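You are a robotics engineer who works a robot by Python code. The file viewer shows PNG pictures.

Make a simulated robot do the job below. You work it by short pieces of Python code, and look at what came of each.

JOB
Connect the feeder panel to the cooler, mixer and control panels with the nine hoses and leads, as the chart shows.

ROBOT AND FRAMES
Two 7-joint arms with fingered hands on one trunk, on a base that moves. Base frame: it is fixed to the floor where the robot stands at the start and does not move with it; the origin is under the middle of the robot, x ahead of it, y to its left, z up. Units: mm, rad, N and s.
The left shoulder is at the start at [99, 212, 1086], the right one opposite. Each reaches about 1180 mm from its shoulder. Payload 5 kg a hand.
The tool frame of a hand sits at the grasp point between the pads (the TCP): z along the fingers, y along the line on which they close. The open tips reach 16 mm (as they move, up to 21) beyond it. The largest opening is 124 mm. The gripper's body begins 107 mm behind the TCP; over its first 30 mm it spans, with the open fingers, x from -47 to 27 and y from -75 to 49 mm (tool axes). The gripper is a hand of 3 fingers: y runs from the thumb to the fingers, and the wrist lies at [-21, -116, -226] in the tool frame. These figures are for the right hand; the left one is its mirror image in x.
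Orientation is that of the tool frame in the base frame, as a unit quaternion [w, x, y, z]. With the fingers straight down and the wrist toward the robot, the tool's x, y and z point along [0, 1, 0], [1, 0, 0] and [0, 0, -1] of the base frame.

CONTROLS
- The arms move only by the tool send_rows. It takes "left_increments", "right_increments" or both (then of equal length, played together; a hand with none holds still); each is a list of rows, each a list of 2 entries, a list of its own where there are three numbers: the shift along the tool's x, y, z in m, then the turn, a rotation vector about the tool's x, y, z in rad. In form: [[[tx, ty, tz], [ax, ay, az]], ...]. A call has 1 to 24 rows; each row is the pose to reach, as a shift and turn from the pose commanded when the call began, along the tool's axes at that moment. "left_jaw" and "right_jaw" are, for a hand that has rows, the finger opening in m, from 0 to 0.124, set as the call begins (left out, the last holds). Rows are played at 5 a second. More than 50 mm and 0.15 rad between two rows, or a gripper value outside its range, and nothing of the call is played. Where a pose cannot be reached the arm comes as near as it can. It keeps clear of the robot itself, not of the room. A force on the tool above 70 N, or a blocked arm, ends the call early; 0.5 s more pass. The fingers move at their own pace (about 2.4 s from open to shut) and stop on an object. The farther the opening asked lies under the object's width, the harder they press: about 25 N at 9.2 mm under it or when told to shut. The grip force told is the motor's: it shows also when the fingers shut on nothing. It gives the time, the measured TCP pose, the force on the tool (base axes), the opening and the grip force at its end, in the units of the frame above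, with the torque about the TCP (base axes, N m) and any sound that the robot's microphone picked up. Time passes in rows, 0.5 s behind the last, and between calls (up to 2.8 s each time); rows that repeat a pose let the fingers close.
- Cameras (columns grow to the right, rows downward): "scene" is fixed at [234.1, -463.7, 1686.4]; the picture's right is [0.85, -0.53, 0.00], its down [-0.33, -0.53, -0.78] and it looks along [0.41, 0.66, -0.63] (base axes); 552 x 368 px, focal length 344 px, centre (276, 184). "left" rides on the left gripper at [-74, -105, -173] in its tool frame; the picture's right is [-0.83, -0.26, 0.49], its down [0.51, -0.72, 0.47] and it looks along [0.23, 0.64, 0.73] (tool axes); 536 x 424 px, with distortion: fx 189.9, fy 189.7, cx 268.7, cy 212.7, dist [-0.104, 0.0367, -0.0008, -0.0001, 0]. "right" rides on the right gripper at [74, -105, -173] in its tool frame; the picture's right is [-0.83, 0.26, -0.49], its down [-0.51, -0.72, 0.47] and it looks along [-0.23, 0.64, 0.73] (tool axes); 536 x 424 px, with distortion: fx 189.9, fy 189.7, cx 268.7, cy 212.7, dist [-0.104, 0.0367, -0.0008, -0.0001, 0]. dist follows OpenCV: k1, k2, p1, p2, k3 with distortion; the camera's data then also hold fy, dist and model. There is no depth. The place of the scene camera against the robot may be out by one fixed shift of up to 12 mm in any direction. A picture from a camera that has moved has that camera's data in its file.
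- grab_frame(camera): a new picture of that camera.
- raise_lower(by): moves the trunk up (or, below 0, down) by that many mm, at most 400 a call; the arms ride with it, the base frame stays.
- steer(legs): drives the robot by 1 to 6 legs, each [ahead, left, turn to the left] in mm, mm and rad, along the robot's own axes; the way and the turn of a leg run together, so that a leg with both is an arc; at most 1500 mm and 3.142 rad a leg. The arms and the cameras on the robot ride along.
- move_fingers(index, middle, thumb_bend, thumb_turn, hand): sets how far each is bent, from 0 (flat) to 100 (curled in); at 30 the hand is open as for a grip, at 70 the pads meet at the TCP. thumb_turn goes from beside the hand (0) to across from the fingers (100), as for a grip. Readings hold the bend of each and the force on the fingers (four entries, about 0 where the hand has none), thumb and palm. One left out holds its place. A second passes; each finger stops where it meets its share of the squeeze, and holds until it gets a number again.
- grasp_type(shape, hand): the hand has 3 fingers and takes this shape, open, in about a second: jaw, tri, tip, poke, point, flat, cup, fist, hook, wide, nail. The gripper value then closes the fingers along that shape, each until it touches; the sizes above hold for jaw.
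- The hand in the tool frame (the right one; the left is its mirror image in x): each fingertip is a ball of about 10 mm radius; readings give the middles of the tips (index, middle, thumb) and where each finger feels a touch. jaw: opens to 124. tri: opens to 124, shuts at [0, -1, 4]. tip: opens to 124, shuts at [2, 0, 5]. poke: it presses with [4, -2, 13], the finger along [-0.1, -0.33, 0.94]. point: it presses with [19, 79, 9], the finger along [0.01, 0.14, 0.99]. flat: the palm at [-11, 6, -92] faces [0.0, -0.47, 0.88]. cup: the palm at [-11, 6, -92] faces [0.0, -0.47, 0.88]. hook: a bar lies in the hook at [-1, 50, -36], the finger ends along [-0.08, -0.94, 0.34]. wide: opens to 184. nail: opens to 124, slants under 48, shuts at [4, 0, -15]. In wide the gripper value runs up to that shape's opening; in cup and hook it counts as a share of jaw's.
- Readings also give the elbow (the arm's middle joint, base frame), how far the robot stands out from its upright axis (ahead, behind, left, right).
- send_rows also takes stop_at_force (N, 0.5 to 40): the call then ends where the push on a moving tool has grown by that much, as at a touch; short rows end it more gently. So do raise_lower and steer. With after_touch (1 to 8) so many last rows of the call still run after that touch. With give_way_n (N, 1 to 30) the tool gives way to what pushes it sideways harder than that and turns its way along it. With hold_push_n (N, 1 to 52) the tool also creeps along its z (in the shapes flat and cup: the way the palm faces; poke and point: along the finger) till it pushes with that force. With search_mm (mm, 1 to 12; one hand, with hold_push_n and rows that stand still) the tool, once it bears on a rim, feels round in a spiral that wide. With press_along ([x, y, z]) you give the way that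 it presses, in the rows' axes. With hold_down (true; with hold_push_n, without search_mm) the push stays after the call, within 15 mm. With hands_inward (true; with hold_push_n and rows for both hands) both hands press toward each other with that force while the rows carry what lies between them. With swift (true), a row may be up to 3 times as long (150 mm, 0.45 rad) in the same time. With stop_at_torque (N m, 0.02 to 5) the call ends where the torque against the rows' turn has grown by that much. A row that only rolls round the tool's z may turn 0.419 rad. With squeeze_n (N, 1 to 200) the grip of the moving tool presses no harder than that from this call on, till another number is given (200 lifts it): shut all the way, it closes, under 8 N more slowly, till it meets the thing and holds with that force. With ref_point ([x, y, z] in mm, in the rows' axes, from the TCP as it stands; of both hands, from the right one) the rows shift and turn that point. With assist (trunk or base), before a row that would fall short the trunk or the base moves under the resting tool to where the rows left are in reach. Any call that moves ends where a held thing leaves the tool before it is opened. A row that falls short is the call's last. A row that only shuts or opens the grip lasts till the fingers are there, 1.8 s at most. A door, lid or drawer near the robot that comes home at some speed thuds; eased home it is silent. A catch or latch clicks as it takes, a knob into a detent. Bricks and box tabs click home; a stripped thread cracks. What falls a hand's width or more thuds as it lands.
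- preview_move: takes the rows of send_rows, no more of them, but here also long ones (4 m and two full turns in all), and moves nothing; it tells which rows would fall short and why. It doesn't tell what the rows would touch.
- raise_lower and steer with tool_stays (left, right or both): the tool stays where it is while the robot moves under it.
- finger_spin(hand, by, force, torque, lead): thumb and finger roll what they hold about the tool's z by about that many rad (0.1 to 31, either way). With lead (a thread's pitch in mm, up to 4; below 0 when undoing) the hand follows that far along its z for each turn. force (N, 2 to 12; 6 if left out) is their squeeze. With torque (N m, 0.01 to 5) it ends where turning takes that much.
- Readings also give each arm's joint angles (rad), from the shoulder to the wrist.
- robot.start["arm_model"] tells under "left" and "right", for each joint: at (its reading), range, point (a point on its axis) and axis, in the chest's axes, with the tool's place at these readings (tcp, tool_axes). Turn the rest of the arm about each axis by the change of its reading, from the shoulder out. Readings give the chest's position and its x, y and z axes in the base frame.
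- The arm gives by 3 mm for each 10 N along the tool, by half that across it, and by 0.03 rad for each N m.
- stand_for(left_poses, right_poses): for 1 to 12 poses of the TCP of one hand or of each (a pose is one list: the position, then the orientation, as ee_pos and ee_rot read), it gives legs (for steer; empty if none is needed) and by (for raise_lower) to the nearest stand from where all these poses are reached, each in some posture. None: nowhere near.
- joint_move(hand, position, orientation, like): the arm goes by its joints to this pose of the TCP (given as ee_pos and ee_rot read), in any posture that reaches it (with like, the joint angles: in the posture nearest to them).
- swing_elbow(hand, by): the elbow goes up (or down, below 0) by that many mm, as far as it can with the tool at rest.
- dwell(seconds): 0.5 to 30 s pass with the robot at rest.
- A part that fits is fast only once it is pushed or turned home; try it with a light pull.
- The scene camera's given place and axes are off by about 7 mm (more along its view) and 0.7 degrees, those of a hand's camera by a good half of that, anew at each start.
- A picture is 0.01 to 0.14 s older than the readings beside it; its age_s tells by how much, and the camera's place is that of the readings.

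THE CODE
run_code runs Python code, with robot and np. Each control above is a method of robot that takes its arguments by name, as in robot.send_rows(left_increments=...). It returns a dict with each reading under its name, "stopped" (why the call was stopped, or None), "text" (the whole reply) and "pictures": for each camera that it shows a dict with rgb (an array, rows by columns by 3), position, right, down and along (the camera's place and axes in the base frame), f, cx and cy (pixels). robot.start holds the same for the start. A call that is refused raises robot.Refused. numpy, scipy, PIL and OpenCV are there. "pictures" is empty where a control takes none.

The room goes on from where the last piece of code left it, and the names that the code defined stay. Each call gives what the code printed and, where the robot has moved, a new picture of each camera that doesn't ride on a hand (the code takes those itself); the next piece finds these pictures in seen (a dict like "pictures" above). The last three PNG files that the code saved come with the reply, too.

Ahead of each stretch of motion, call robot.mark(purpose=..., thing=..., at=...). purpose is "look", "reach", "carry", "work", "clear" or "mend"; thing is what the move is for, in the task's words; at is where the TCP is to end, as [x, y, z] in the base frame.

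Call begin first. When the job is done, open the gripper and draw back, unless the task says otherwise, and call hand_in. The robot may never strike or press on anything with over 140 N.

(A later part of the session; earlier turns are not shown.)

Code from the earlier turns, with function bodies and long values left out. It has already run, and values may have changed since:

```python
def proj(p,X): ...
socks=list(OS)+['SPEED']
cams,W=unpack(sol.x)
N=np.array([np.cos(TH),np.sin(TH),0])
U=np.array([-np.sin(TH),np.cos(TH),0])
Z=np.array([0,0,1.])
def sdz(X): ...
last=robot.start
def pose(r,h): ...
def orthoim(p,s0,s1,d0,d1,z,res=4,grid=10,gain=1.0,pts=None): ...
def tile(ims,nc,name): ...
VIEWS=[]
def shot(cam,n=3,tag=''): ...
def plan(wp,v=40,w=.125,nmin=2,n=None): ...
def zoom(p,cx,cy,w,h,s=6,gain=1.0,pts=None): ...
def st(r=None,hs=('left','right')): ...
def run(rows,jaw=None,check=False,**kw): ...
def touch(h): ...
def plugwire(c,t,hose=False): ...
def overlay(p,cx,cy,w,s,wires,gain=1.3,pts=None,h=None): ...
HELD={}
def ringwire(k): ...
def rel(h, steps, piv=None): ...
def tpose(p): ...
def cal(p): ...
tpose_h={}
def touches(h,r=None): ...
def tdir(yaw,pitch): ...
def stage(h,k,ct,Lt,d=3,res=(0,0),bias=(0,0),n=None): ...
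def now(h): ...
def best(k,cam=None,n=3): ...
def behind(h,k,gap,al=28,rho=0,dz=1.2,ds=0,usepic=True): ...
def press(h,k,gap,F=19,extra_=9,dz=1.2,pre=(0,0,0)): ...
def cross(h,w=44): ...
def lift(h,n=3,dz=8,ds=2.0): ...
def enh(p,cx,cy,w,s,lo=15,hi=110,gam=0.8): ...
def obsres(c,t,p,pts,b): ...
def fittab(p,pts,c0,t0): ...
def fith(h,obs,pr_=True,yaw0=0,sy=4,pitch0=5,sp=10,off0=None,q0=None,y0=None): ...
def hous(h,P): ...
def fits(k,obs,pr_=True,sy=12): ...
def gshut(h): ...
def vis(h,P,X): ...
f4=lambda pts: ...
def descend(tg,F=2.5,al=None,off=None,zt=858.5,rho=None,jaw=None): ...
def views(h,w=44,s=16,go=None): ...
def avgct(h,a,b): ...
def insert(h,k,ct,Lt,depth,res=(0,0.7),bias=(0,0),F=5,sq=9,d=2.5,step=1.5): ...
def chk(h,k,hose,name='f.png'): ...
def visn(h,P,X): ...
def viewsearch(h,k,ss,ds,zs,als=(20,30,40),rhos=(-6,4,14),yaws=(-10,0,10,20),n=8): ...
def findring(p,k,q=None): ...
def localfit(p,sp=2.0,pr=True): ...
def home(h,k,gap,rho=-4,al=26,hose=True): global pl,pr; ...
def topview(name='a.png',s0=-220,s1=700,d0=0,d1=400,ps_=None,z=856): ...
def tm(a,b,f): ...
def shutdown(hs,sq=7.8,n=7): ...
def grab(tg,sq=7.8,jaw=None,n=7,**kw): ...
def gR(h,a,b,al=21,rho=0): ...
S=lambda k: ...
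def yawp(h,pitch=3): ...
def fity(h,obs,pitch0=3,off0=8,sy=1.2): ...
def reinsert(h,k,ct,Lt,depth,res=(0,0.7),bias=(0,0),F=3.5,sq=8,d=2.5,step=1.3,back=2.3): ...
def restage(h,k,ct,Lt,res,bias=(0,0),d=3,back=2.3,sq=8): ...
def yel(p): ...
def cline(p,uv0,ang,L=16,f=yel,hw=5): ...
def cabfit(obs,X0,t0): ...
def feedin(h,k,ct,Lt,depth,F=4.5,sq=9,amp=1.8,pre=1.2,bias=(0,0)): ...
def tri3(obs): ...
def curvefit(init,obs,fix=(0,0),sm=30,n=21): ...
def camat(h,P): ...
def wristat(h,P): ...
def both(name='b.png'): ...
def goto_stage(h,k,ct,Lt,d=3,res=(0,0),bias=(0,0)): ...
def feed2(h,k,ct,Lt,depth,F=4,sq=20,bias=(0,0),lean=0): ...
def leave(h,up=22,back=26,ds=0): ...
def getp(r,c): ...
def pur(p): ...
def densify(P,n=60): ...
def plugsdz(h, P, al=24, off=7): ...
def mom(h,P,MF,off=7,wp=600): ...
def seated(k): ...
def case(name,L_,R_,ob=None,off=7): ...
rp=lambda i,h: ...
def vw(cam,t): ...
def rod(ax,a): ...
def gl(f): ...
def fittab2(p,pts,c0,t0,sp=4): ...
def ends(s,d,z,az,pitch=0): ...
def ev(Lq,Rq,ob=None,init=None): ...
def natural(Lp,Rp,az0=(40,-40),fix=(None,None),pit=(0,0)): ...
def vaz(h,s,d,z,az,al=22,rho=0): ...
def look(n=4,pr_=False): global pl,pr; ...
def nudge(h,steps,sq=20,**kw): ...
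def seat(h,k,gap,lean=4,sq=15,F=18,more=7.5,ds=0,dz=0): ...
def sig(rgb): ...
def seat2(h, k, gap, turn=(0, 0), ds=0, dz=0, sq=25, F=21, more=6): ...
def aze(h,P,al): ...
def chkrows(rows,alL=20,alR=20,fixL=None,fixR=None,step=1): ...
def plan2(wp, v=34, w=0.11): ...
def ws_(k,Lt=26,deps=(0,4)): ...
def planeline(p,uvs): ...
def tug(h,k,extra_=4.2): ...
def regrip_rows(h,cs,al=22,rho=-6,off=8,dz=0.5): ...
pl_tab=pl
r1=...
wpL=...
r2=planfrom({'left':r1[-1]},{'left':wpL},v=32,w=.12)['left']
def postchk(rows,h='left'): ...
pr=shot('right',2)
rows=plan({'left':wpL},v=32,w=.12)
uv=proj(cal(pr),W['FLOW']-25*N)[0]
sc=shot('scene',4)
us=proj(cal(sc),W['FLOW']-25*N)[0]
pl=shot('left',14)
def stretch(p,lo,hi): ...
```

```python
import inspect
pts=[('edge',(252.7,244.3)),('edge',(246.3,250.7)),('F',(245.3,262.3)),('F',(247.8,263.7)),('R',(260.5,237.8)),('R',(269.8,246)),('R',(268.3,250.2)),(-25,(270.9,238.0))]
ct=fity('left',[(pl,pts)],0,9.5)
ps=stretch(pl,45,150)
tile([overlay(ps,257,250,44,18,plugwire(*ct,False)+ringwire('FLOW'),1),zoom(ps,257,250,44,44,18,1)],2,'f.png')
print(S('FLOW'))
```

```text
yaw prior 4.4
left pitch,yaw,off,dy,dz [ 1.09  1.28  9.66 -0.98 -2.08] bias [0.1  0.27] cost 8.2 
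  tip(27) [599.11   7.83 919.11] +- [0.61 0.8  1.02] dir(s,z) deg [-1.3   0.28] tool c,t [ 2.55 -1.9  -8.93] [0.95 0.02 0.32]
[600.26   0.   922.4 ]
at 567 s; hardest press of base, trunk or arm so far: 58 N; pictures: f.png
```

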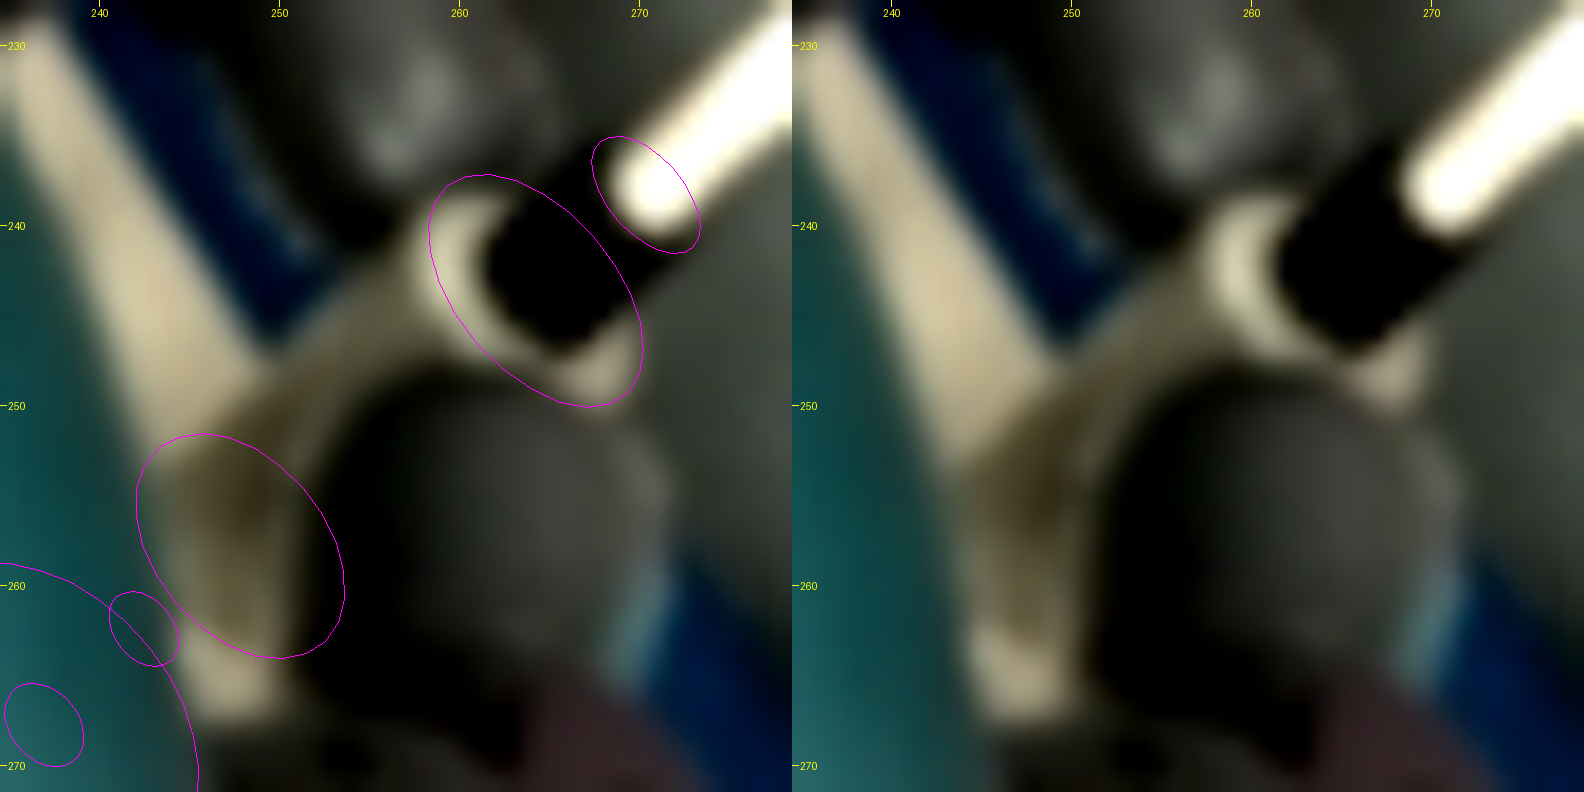

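```python
E1=[('edge',(252.7,244.3))];E2=[('edge',(246.3,250.7))];Fp=[('F',(245.3,262.3)),('F',(247.8,263.7))];Rp_=[('R',(260.5,237.8)),('R',(269.8,246)),('R',(268.3,250.2))];Cb=[(-25,(270.9,238.0))]
for nm,q in [('no F',E1+E2+Rp_+Cb),('no F,E2',E1+Rp_+Cb),('no cable',E1+E2+Fp+Rp_),('R+cable',Rp_+Cb)]:
    print(nm);ct=fity('left',[(pl,q)],0,9.5)
print(touches('left',pl['read']),pl['read']['left_fingertips'])
ct=fity('left',[(pl,E1+Rp_+Cb)],0,9.5)
ps=stretch(pl,30,170)
tile([overlay(ps,250,256,60,13,plugwire(*ct,False)+ringwire('FLOW'),1),zoom(ps,250,256,60,60,13,1)],2,'f.png')
```

```text
no F
yaw prior 4.4
left pitch,yaw,off,dy,dz [-2.23  3.4   9.55 -0.54 -2.64] bias [0.12 0.16] cost 3.4 
  tip(27) [598.58   8.24 916.05] +- [0.62 0.88 1.43] dir(s,z) deg [-1.88 -3.61] tool c,t [ 1.88 -1.17 -8.1 ] [0.92 0.06 0.38]
no F,E2
yaw prior 4.4
left pitch,yaw,off,dy,dz [-0.23  3.64  9.5  -0.47 -2.5 ] bias [0.11 0.14] cost 2.3 
  tip(27) [597.83   8.14 917.19] +- [0.82 0.86 1.64] dir(s,z) deg [-2.92 -1.89] tool c,t [ 2.1  -1.06 -8.45] [0.94 0.06 0.35]
no cable
yaw prior 4.4
left pitch,yaw,off,dy,dz [-0.97  2.38 10.37 -0.99 -2.04] bias [0.1  0.26] cost 5.7 
  tip(27) [598.98   7.26 917.7 ] +- [0.68 0.86 1.28] dir(s,z) deg [-1.47 -2.05] tool c,t [ 3.02 -1.72 -8.49] [0.93 0.04 0.36]
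R+cable
yaw prior 4.4
left pitch,yaw,off,dy,dz [ 1.54  3.96  9.34 -0.39 -2.21] bias [0.08 0.11] cost 1.6 
  tip(27) [597.03   8.21 918.34] +- [1.07 0.84 1.93] dir(s,z) deg [-3.93 -0.41] tool c,t [ 2.22 -0.95 -8.98] [0.95 0.07 0.32]
[[ -5.4   6.1 -13.3]
 [ -3.6  -8.3 -13.8]] [[-6.9, 12.9, -14.7], [13.3, -3.2, -71.4], [-4.1, -16.3, -15.8]]
yaw prior 4.4
left pitch,yaw,off,dy,dz [-0.23  3.64  9.5  -0.47 -2.5 ] bias [0.11 0.14] cost 2.3 
  tip(27) [597.83   8.14 917.19] +- [0.82 0.86 1.64] dir(s,z) deg [-2.92 -1.89] tool c,t [ 2.1  -1.06 -8.45] [0.94 0.06 0.35]
at 567 s; hardest press of base, trunk or arm so far: 58 N; pictures: f.png
```

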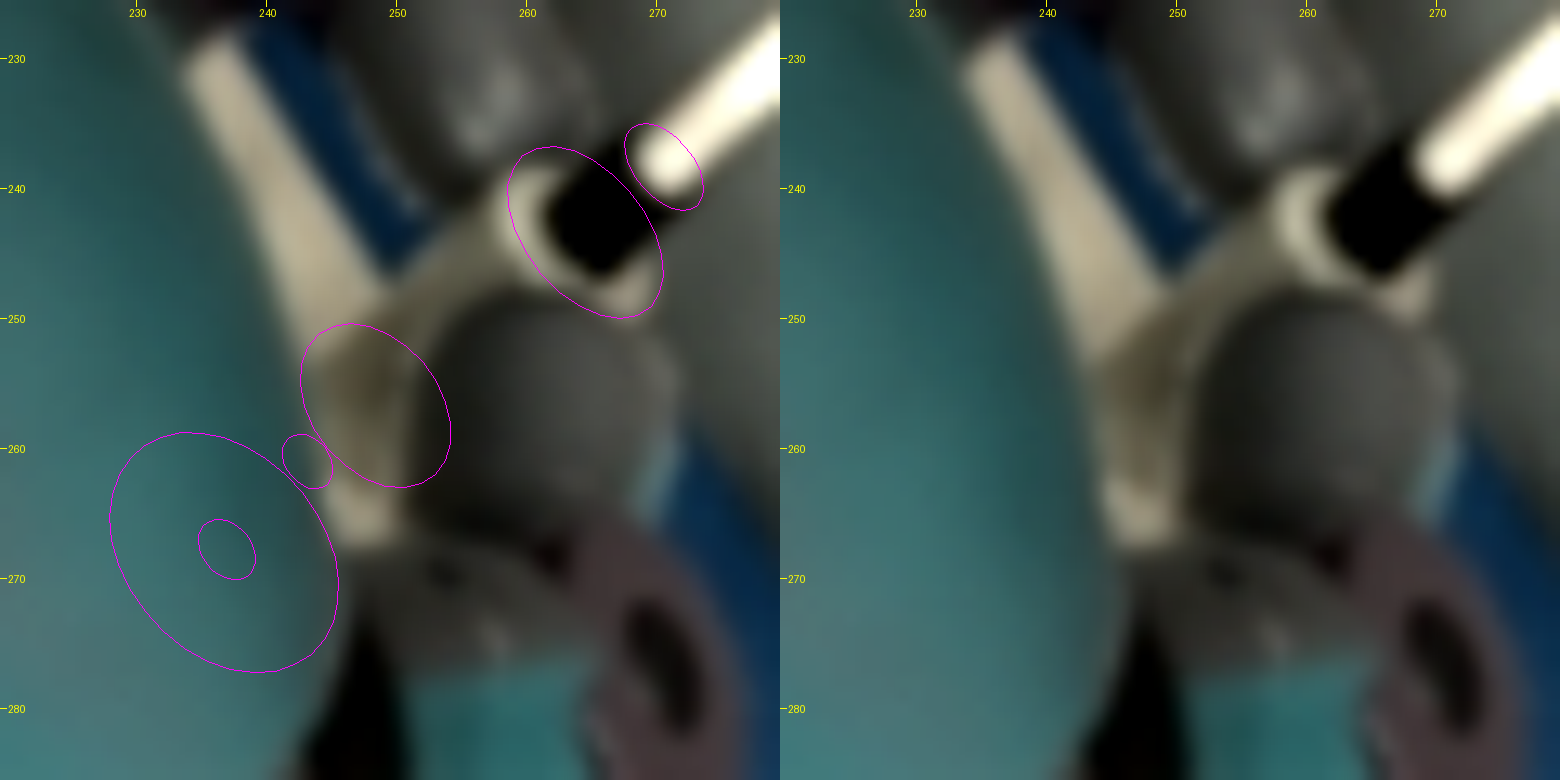

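```python
c1,t1=fity('left',[(pl,pts)],0,9.5);H1=HELD['left']
c2,t2=fity('left',[(pl,E1+E2+Rp_+Cb)],0,9.5);H2=HELD['left']
w=.68;HELD['left']=(w*H1[0]+(1-w)*H2[0],(w*H1[1]+(1-w)*H2[1])/np.linalg.norm(w*H1[1]+(1-w)*H2[1]))
ct=now('left');print(sdz(ct[0]+26*ct[1]),np.degrees([ct[1]@U,ct[1]@Z]))
s_,pv=stage('left','FLOW',ct,26,3.5,(-1,0));rows={'left':rel('left',s_,pv)};print(postchk(rows))
```

```text
yaw prior 4.4
left pitch,yaw,off,dy,dz [ 1.09  1.28  9.66 -0.98 -2.08] bias [0.1  0.27] cost 8.2 
  tip(27) [599.11   7.83 919.11] +- [0.61 0.8  1.02] dir(s,z) deg [-1.3   0.28] tool c,t [ 2.55 -1.9  -8.93] [0.95 0.02 0.32]
yaw prior 4.4
left pitch,yaw,off,dy,dz [-2.23  3.4   9.55 -0.54 -2.64] bias [0.12 0.16] cost 3.4 
  tip(27) [598.58   8.24 916.05] +- [0.62 0.88 1.43] dir(s,z) deg [-1.88 -3.61] tool c,t [ 1.88 -1.17 -8.1 ] [0.92 0.06 0.38]
[598.96   8.95 918.15] [-1.49 -0.97]
left shift [ 1.3 -5.4  4.3] turn 1.1
min distance to post axis (joints 5-7, camera, housing) [332. 119. 126. 147. 137.]
None
at 567 s; hardest press of base, trunk or arm so far: 58 N; pictures: none, as the robot has not moved
```

```python
goto_stage('left','FLOW',ct,26,3.5,(-1,0))
pl=shot('left',8);localfit(pl,pr=False)
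ps=stretch(pl,30,170)
tile([overlay(ps,250,256,60,13,plugwire(*now('left'),False)+ringwire('FLOW'),1),zoom(ps,250,256,60,60,13,1)],2,'f.png')
```

```text
left shift [ 1.3 -5.4  4.3] turn 1.1
t 567.9 stopped: None
left pinch [599.9  40.2 924. ] F(s,d,z) [-0.2  0.8 -0.4] gap 8.5 grip 7.0 tips [-6.9, 12.9, -14.7] [-4.1, -16.3, -15.8] ff [6.3, 0.0, 0.1, 0.0, 6.0, 0.0] elbow [ 707.  515. 1091.] q [1.646, 0.679, -0.904, 1.119, 1.257, -1.417, -1.461]
left 6 sockets; pinch pic [599.6  38.7 925.7] read [599.9  40.2 924. ]
right 8 sockets; pinch pic [ -15.8  149.6 1078.6] read [ -15.5  151.5 1079.3]
tip [600.4   3.1 922.4] socket [600.3   0.  922.4] [-1.5 -0.2]
at 568 s; hardest press of base, trunk or arm so far: 58 N; pictures: scene, f.png
```

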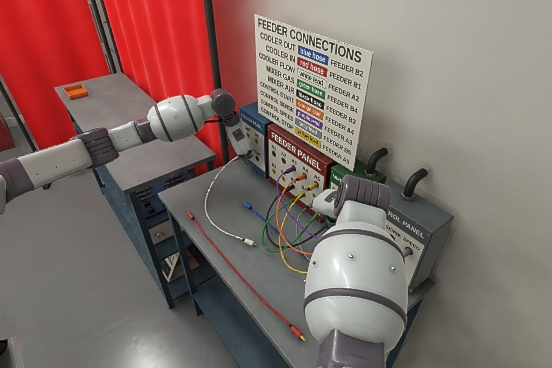

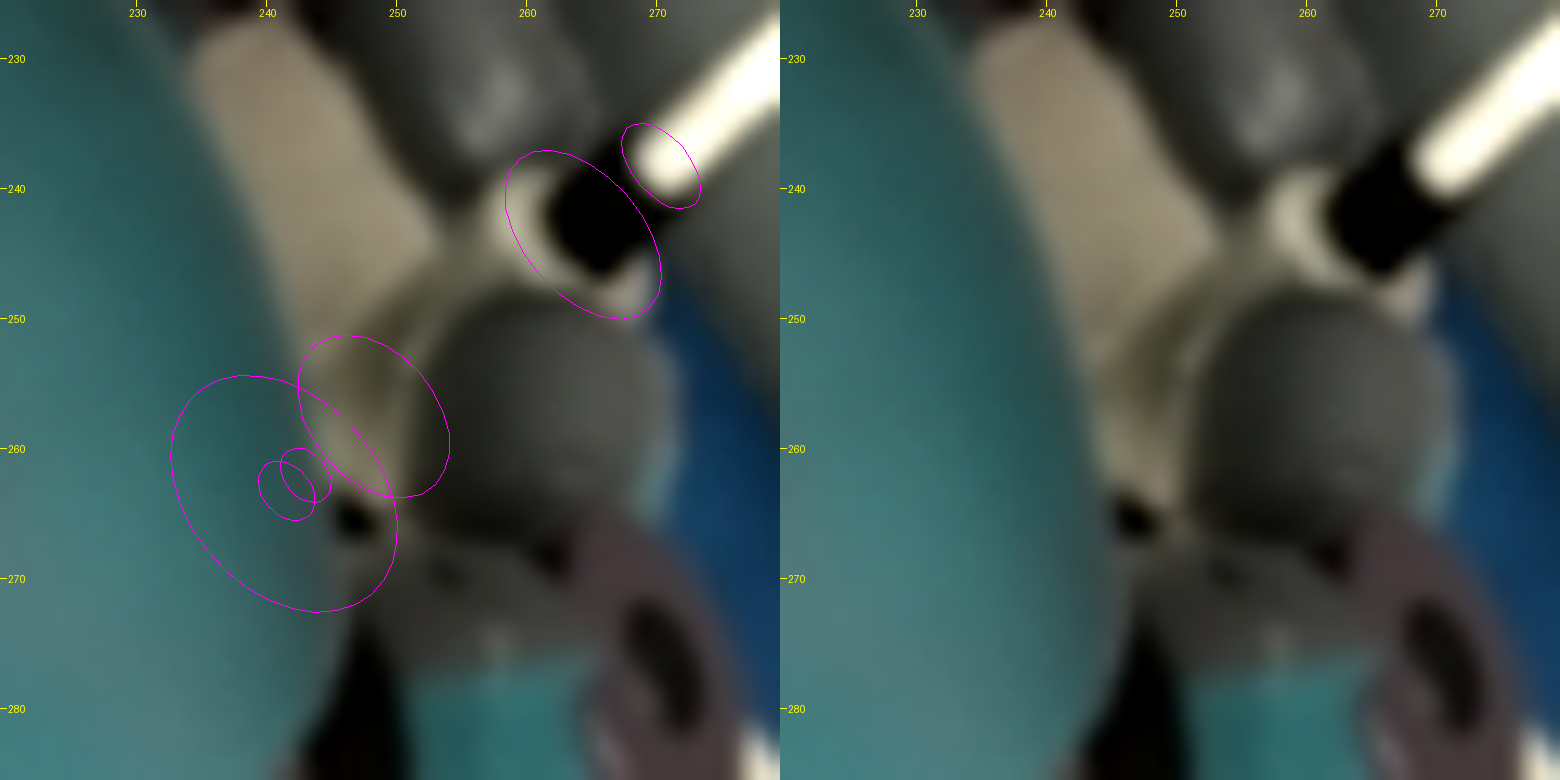

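```python
r=feed2('left','FLOW',now('left'),26,6.5,F=4,sq=18)
pl=shot('left',6);localfit(pl,pr=False)
ps=stretch(pl,30,170)
tile([overlay(ps,250,256,60,13,plugwire(*now('left'),False)+ringwire('FLOW'),1),zoom(ps,250,256,60,60,13,1)],2,'f.png')
```

```text
tip [600.4   3.1 922.4] shift [-0.2  0.  -0. ]
housing [ 591.   24. 1107.]
>> stopped in row 6 (left hand): the force on the tool changed by as much as was asked; the commanded pose now lies on the row's line, as far along as the tool got
t 569.6 stopped: stopped in row 6 (left hand): the force on the tool changed by as much as was asked; the commanded pose now lies on the row's line, as far along as the tool got
left pinch [599.7  34.7 925.3] F(s,d,z) [ 0.5  0.6 -0.4] gap 8.6 grip 13.7 tips [-6.9, 12.9, -14.7] [-4.4, -16.2, -15.8] ff [11.4, 0.1, 0.0, 0.1, 10.9, 0.1] elbow [ 705.  514. 1092.] q [1.653, 0.668, -0.904, 1.098, 1.253, -1.415, -1.47]
['left_touch: [[-3.4, 6.3, -10.2], -, [-3.2, -9.6, -11.0]]']
[[594.1, 30.7, 918.4], [608.3, 31.0, 925.7]]
left 5 sockets; pinch pic [599.2  34.2 926. ] read [599.7  34.7 925.3]
right 8 sockets; pinch pic [ -15.6  149.8 1078.8] read [ -15.4  151.6 1079.5]
tip if unslipped [600.1  -1.6 922.8]
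at 570 s; hardest press of base, trunk or arm so far: 58 N; pictures: scene, f.png
```

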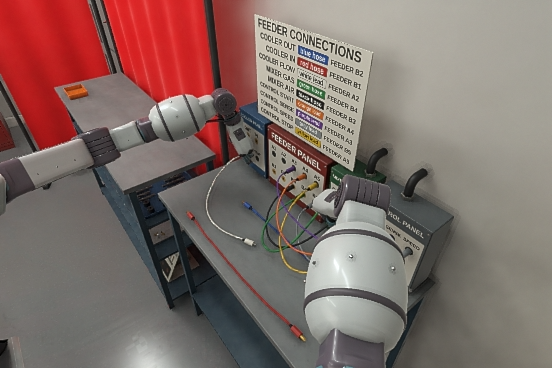

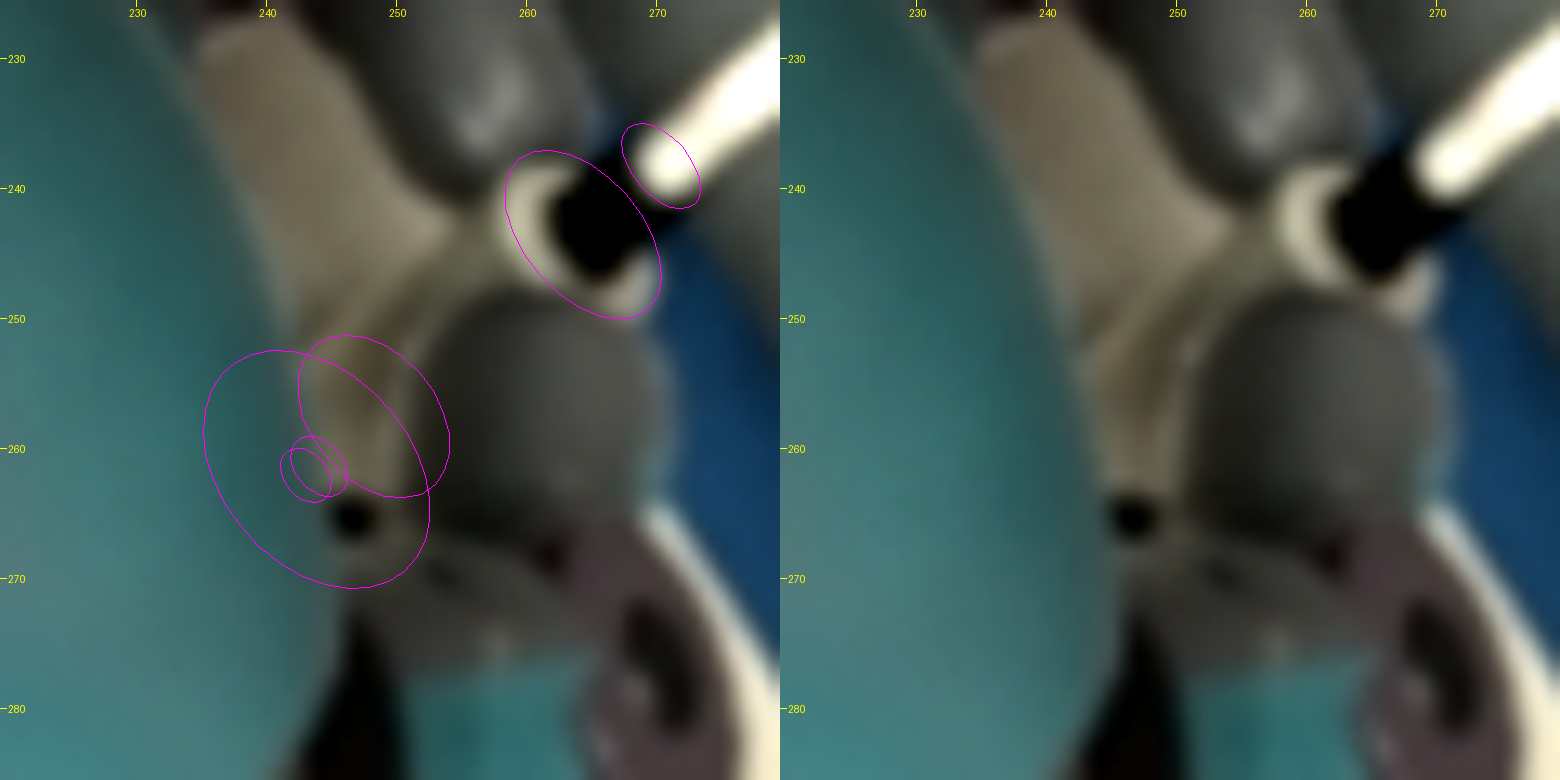

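```python
print(last['text'][:1500])
pl=shot('left',14);localfit(pl,pr=True)
print(pl['socks'].keys() if hasattr(pl['socks'],'keys') else pl['socks'])
ps=stretch(pl,20,170)
tile([zoom(ps,250,250,200,200,4,1),overlay(ps,250,258,36,22,plugwire(*now('left'),False)+ringwire('FLOW'),1)],2,'f.png')
```

```text
t: 569.6
left_ee_pos: [727.1, 597.8, 913.4]
left_ee_rot: [-0.216, 0.963, 0.018, 0.163]
left_wrist_force: [-0.6, 0.4, -0.4]
left_wrist_torque: [0.0, 0.05, -0.01]
left_finger_gap: 8.6
left_grasp_force: 13.7
left_shape: nail
left_bend: [74.0, 100.0, 50.0, 100.0]
left_finger forces: [11.4, 0.1, 0.0, 0.1, 10.9, 0.1]
left_fingertips: [[-6.9, 12.9, -14.7], [13.3, -3.2, -71.4], [-4.4, -16.2, -15.8]]
left_touch: [[-3.4, 6.3, -10.2], -, [-3.2, -9.6, -11.0]]
left_joint angles: [1.653, 0.668, -0.904, 1.098, 1.253, -1.415, -1.47]
left_elbow: [229.8, 648.7, 1091.9]
right_ee_pos: [672.8, -31.6, 1066.9]
right_ee_rot: [0.189, 0.036, 0.981, -0.007]
right_wrist_force: [-0.2, 0.1, 0.7]
right_wrist_torque: [-0.03, -0.01, 0.02]
right_finger_gap: 24.6
right_grasp_force: 0.0
right_shape: nail
right_bend: [72.0, 93.0, 50.0, 100.0]
right_finger forces: [0.0, 0.1, 0.1, 0.0, 0.0, 0.1]
right_fingertips: [[5.4, 21.9, -14.7], [-12.7, -4.0, -56.8], [3.0, -21.6, -15.9]]
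right_joint angles: [2.042, 0.986, -1.429, 1.674, 1.772, -0.986, -0.881]
right_elbow: [267.4, -430.7, 1229.1]
left joints allow a turn about the tool's z of: [1.745, -4.887]
trunk travel left (down, up): [-423.0, 141.0]
robot x, y, heading: [-162.5, 115.3, 0.104]
stands out: [951.0, 263.0, 578.0, 676.0]
chest position: [-103.9, 125.4, 1237.6]
chest axes: [[0.8777, 0.0922, -0.4702], [-0.1045, 0.9945, 0.0], [0.4676, 0.0492, 0.8826]]
hardest press of base, trunk or arm so far: 58 N
stopped in row 6 (left hand): the force on the tool changed by a
left dv [ 0.72  0.29 -1.41 -0.03 -0.85 -1.89] cost 1.5 {'OUT': (1.0, [0.2, -0.0]), 'A1': (1.0, [-0.1, -0.0]), 'A2': (1.0, [-0.1, -0.1]), 'B2': (1.0, [0.1, 0.1]), 'A3': (np.float64(0.9), [-0.0, 0.1])}
dict_keys(['OUT', 'A1', 'A2', 'B2', 'A3'])
at 570 s; hardest press of base, trunk or arm so far: 58 N; pictures: f.png
```

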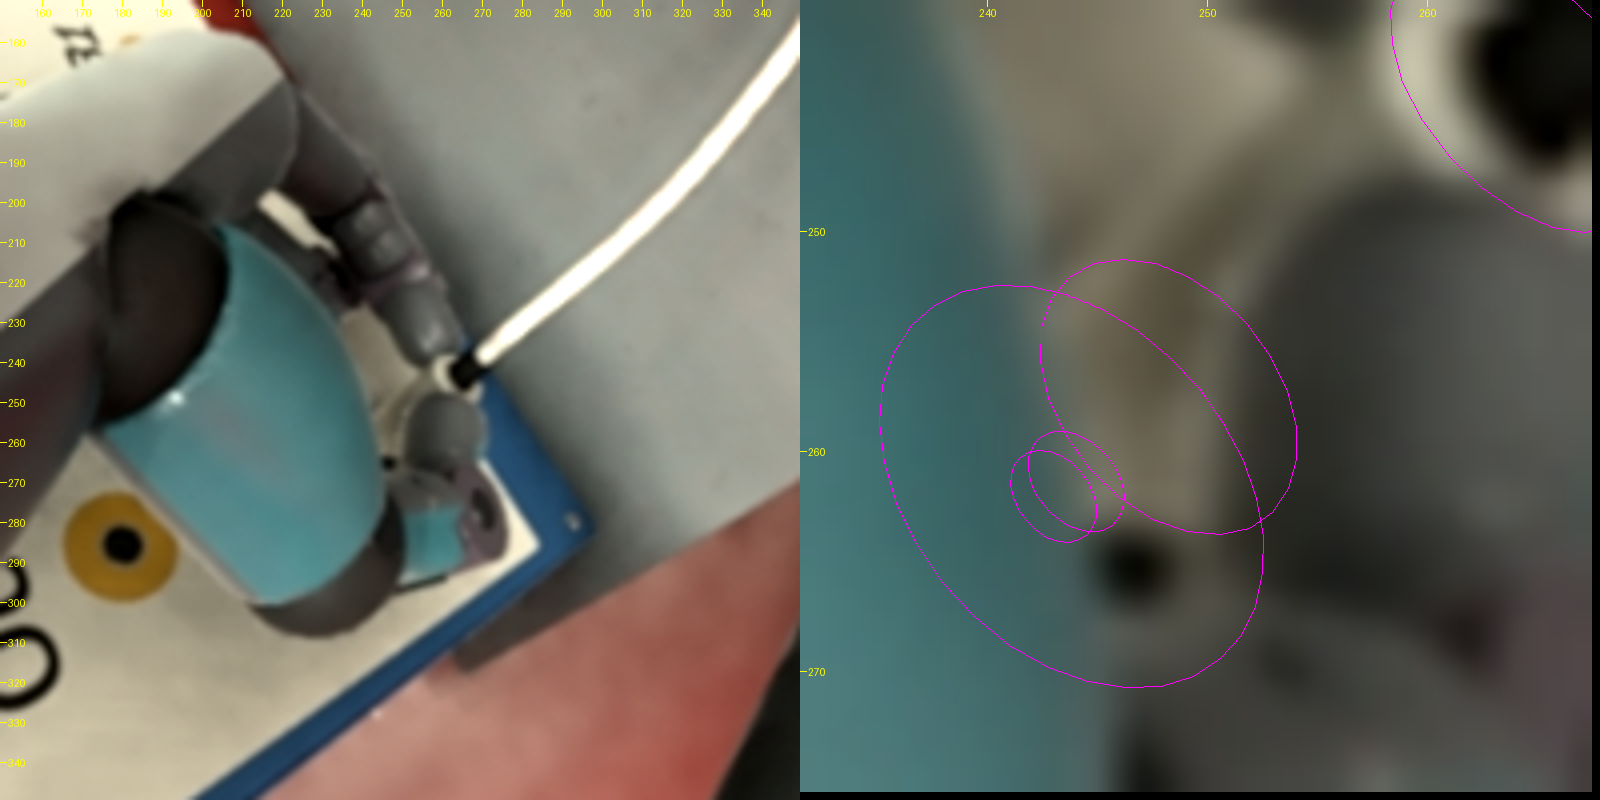

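```python
ims=[]
for p,k in [(pl,'A1'),(pl,'A2'),(pl,'OUT'),(pr,'A2'),(pr,'A1'),(pr,'HEAT')]:
    uv=proj(cal(p),W[k])[0];print(p['cam'],k,uv)
    if 20<uv[0]<516 and 20<uv[1]<404: ims.append(overlay(stretch(p,10,200),*uv,36,14,ringwire(k),1))
for k in socks: 
    print(k,proj(cal(pl),W[k])[0].round(),end='; ')
tile(ims,3,'f.png')
print(VIEWS.keys() if hasattr(VIEWS,'keys') else len(VIEWS))
```

```text
left A1 [126.07 155.22]
left A2 [114.89 126.34]
left OUT [179.91 286.02]
right A2 [301.49 146.85]
right A1 [302.28 135.77]
right HEAT [284.73 128.84]
OUT [180. 286.]; IN [157. 232.]; FLOW [244. 261.]; HEAT [222. 223.]; A1 [126. 155.]; A2 [115. 126.]; A3 [105. 102.]; A4 [96. 81.]; A5 [87. 61.]; B1 [188. 164.]; B2 [175. 141.]; B3 [163. 120.]; B4 [153. 103.]; B5 [145.  87.]; GAS [73. 32.]; AIR [63. 16.]; PURGE [132.  65.]; START [ 48. -11.]; SENSE [ 39. -27.]; STOP [113.  33.]; SPARE [106.  22.]; SPEED [ 29. -43.]; 397
at 570 s; hardest press of base, trunk or arm so far: 58 N; pictures: f.png
```

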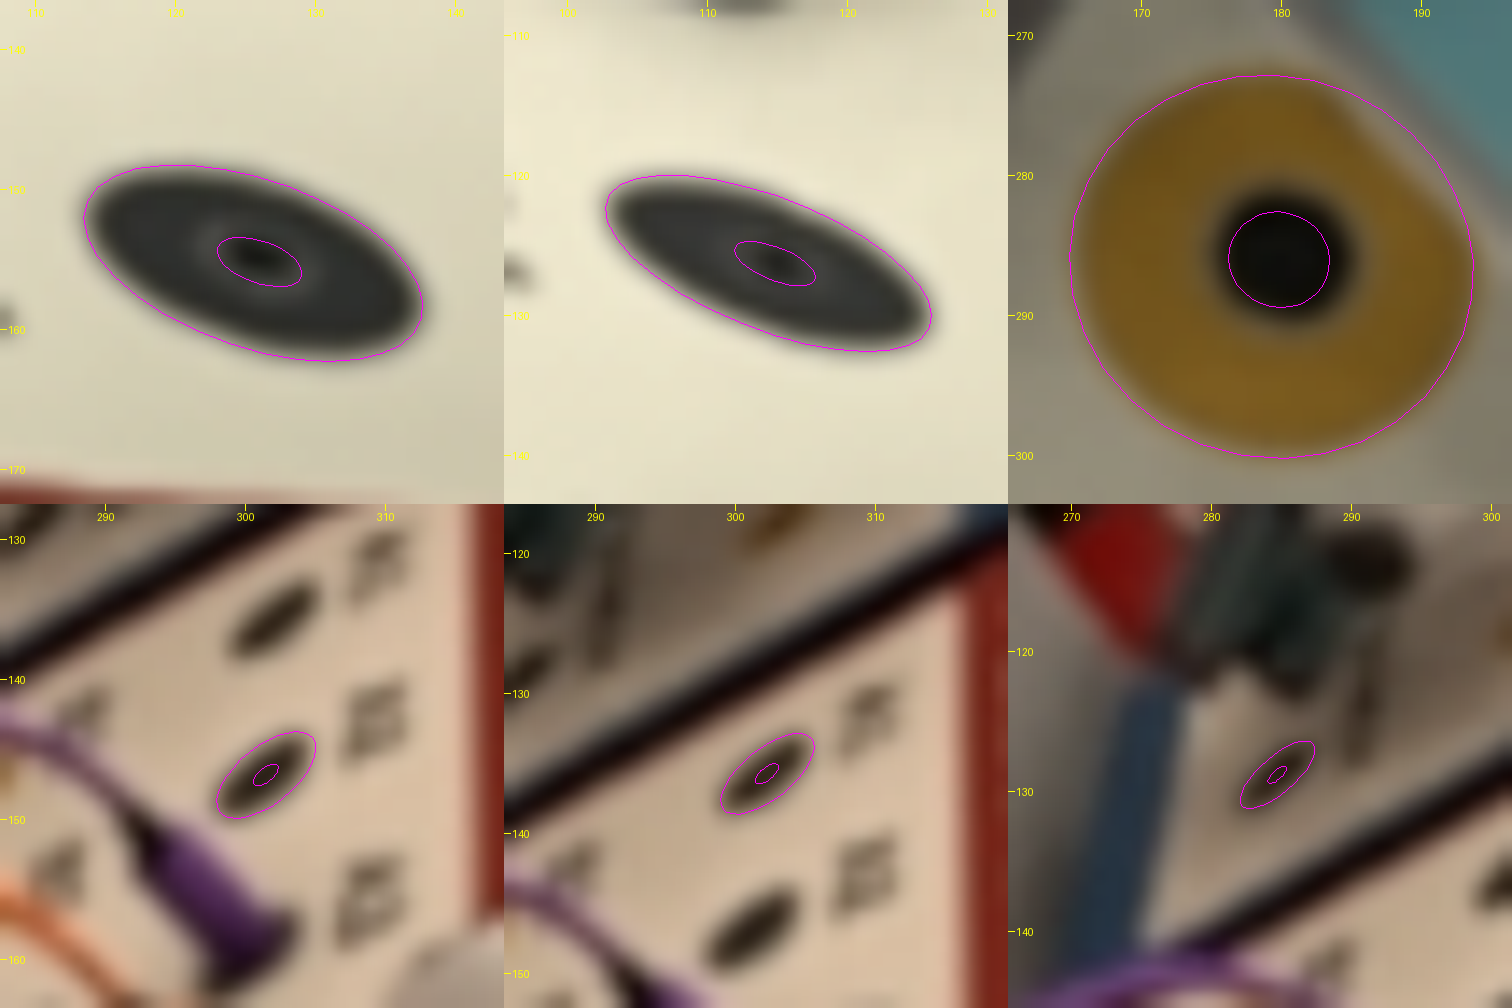

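```python
c,t=now('left');print(sdz(c+26*t))
robot.mark(purpose='work',thing='plug into FLOW',at=list((pose(last,'left')[0]+2.5*N).round(1)))
r=nudge('left',[(0,-1.3,0),(0,-2.6,0)],sq=18,stop_at_force=7)
pl=shot('left',6);localfit(pl,pr=False);c,t=now('left');print(sdz(c+26*t))
ps=stretch(pl,30,170)
tile([overlay(ps,257,250,44,18,plugwire(*now('left'),False)+ringwire('FLOW'),1),zoom(ps,257,250,44,44,18,1)],2,'f.png')
```

```text
[600.14  -1.58 922.82]
t 570.6 stopped: None
left pinch [598.9  33.6 926.1] F(s,d,z) [0.1 4.8 0. ] gap 7.5 grip 17.1 tips [-6.9, 12.9, -14.7] [-4.4, -16.2, -15.8] ff [13.0, 0.0, 0.0, 0.0, 11.6, 0.1] elbow [ 704.  510. 1092.] q [1.655, 0.663, -0.906, 1.087, 1.253, -1.415, -1.475]
['left_touch: [[-1.8, 7.0, -9.3], -, [-3.4, -9.6, -11.1]]']
mean F None torque [ 0.03 -0.01 -0.01]
[600.05  -2.73 922.84]
at 571 s; hardest press of base, trunk or arm so far: 58 N; pictures: scene, f.png
```

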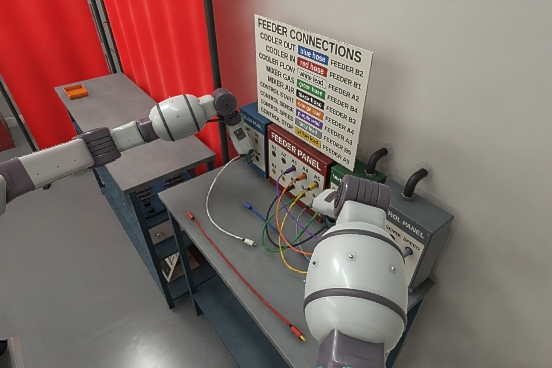

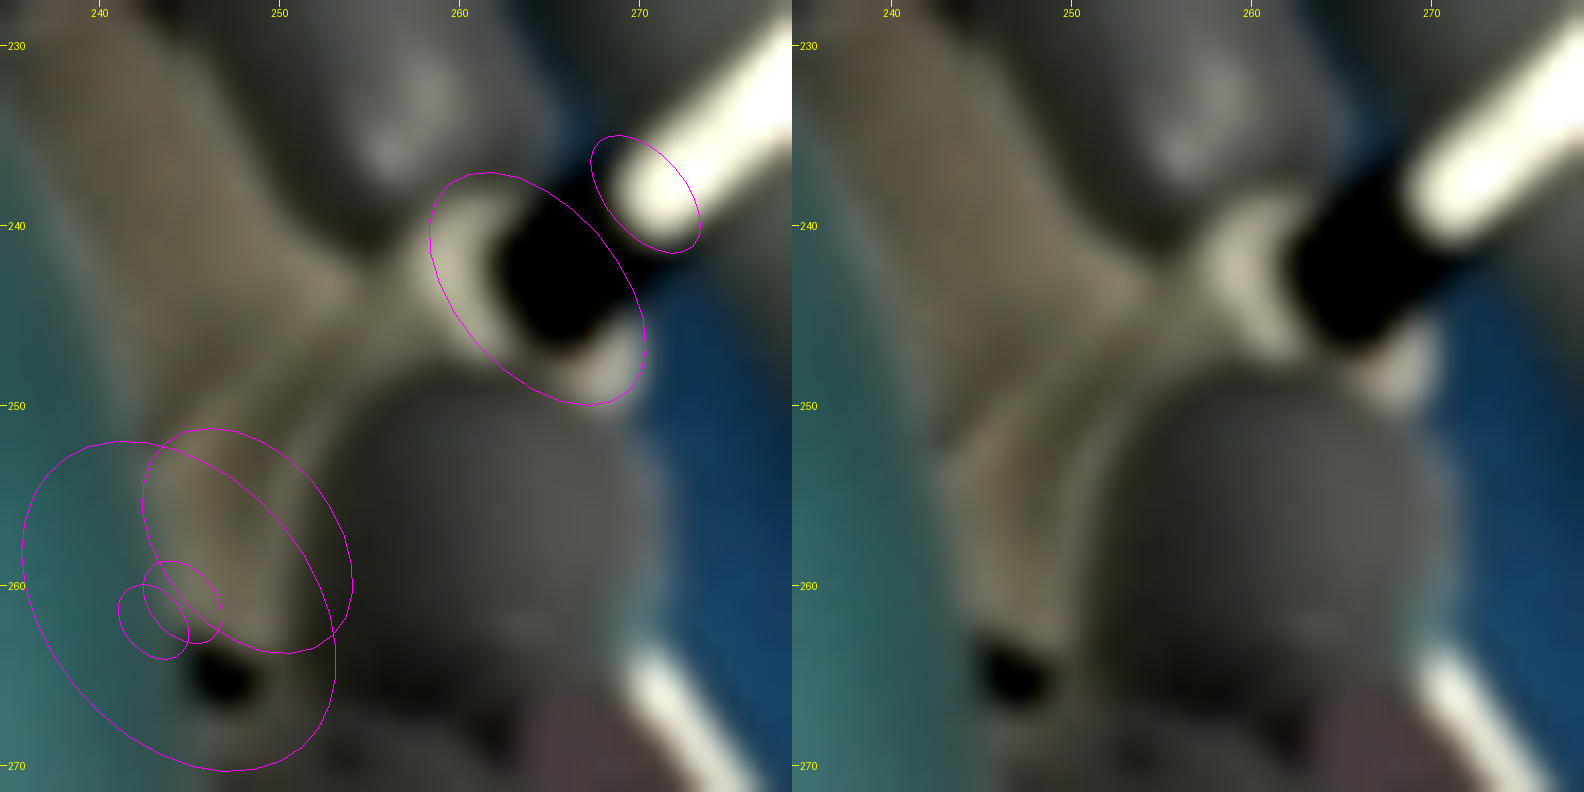

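```python
tpose_h['left']=tpose(pl)
ok=seat2('left','FLOW',7.5,turn=(0,0),ds=0,dz=-0.3,sq=23,F=17,more=5)
print(ok,last['text'][-400:])
pl=shot('left',6);localfit(pl,pr=False);c,t=now('left');print(sdz(c+26*t))
ps=stretch(pl,30,170)
tile([overlay(ps,257,250,44,18,plugwire(*now('left'),False)+ringwire('FLOW'),1),zoom(ps,257,250,44,44,18,1)],2,'f.png')
```

```text
>> heard: snap
t 572.7 stopped: None
left pinch [598.6  23.9 927.3] F(s,d,z) [-1.1 18.   0.9] gap 8.6 grip 22.8 tips [-6.9, 12.9, -14.7] [-4.1, -15.9, -16.2] ff [23.6, 0.7, 0.0, 0.0, 22.7, 0.0] elbow [ 693.  502. 1097.] q [1.67, 0.639, -0.906, 1.038, 1.248, -1.414, -1.499]
['left_touch: [[-0.7, 5.5, -7.6], [25.9, 29.8, -32.8], [-2.2, -9.4, -9.2]]']
[-0.1  -0.04 -0.1 ] [[594.6, 16.6, 919.3], [559.1, 0.3, 939.3], [607.8, 18.7, 926.3]]
True .7, 1229.1]
left joints allow a turn about the tool's z of: [1.745, -4.712]
trunk travel left (down, up): [-423.0, 141.0]
robot x, y, heading: [-162.6, 115.2, 0.104]
stands out: [961.0, 264.0, 566.0, 676.0]
chest position: [-105.1, 125.4, 1237.9]
chest axes: [[0.8785, 0.0926, -0.4688], [-0.1047, 0.9945, 0.0003], [0.4662, 0.0488, 0.8833]]
heard: snap
hardest press of base, trunk or arm so far: 58 N
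[599.54 -11.78 924.1 ]
at 573 s; hardest press of base, trunk or arm so far: 58 N; pictures: scene, f.png
```

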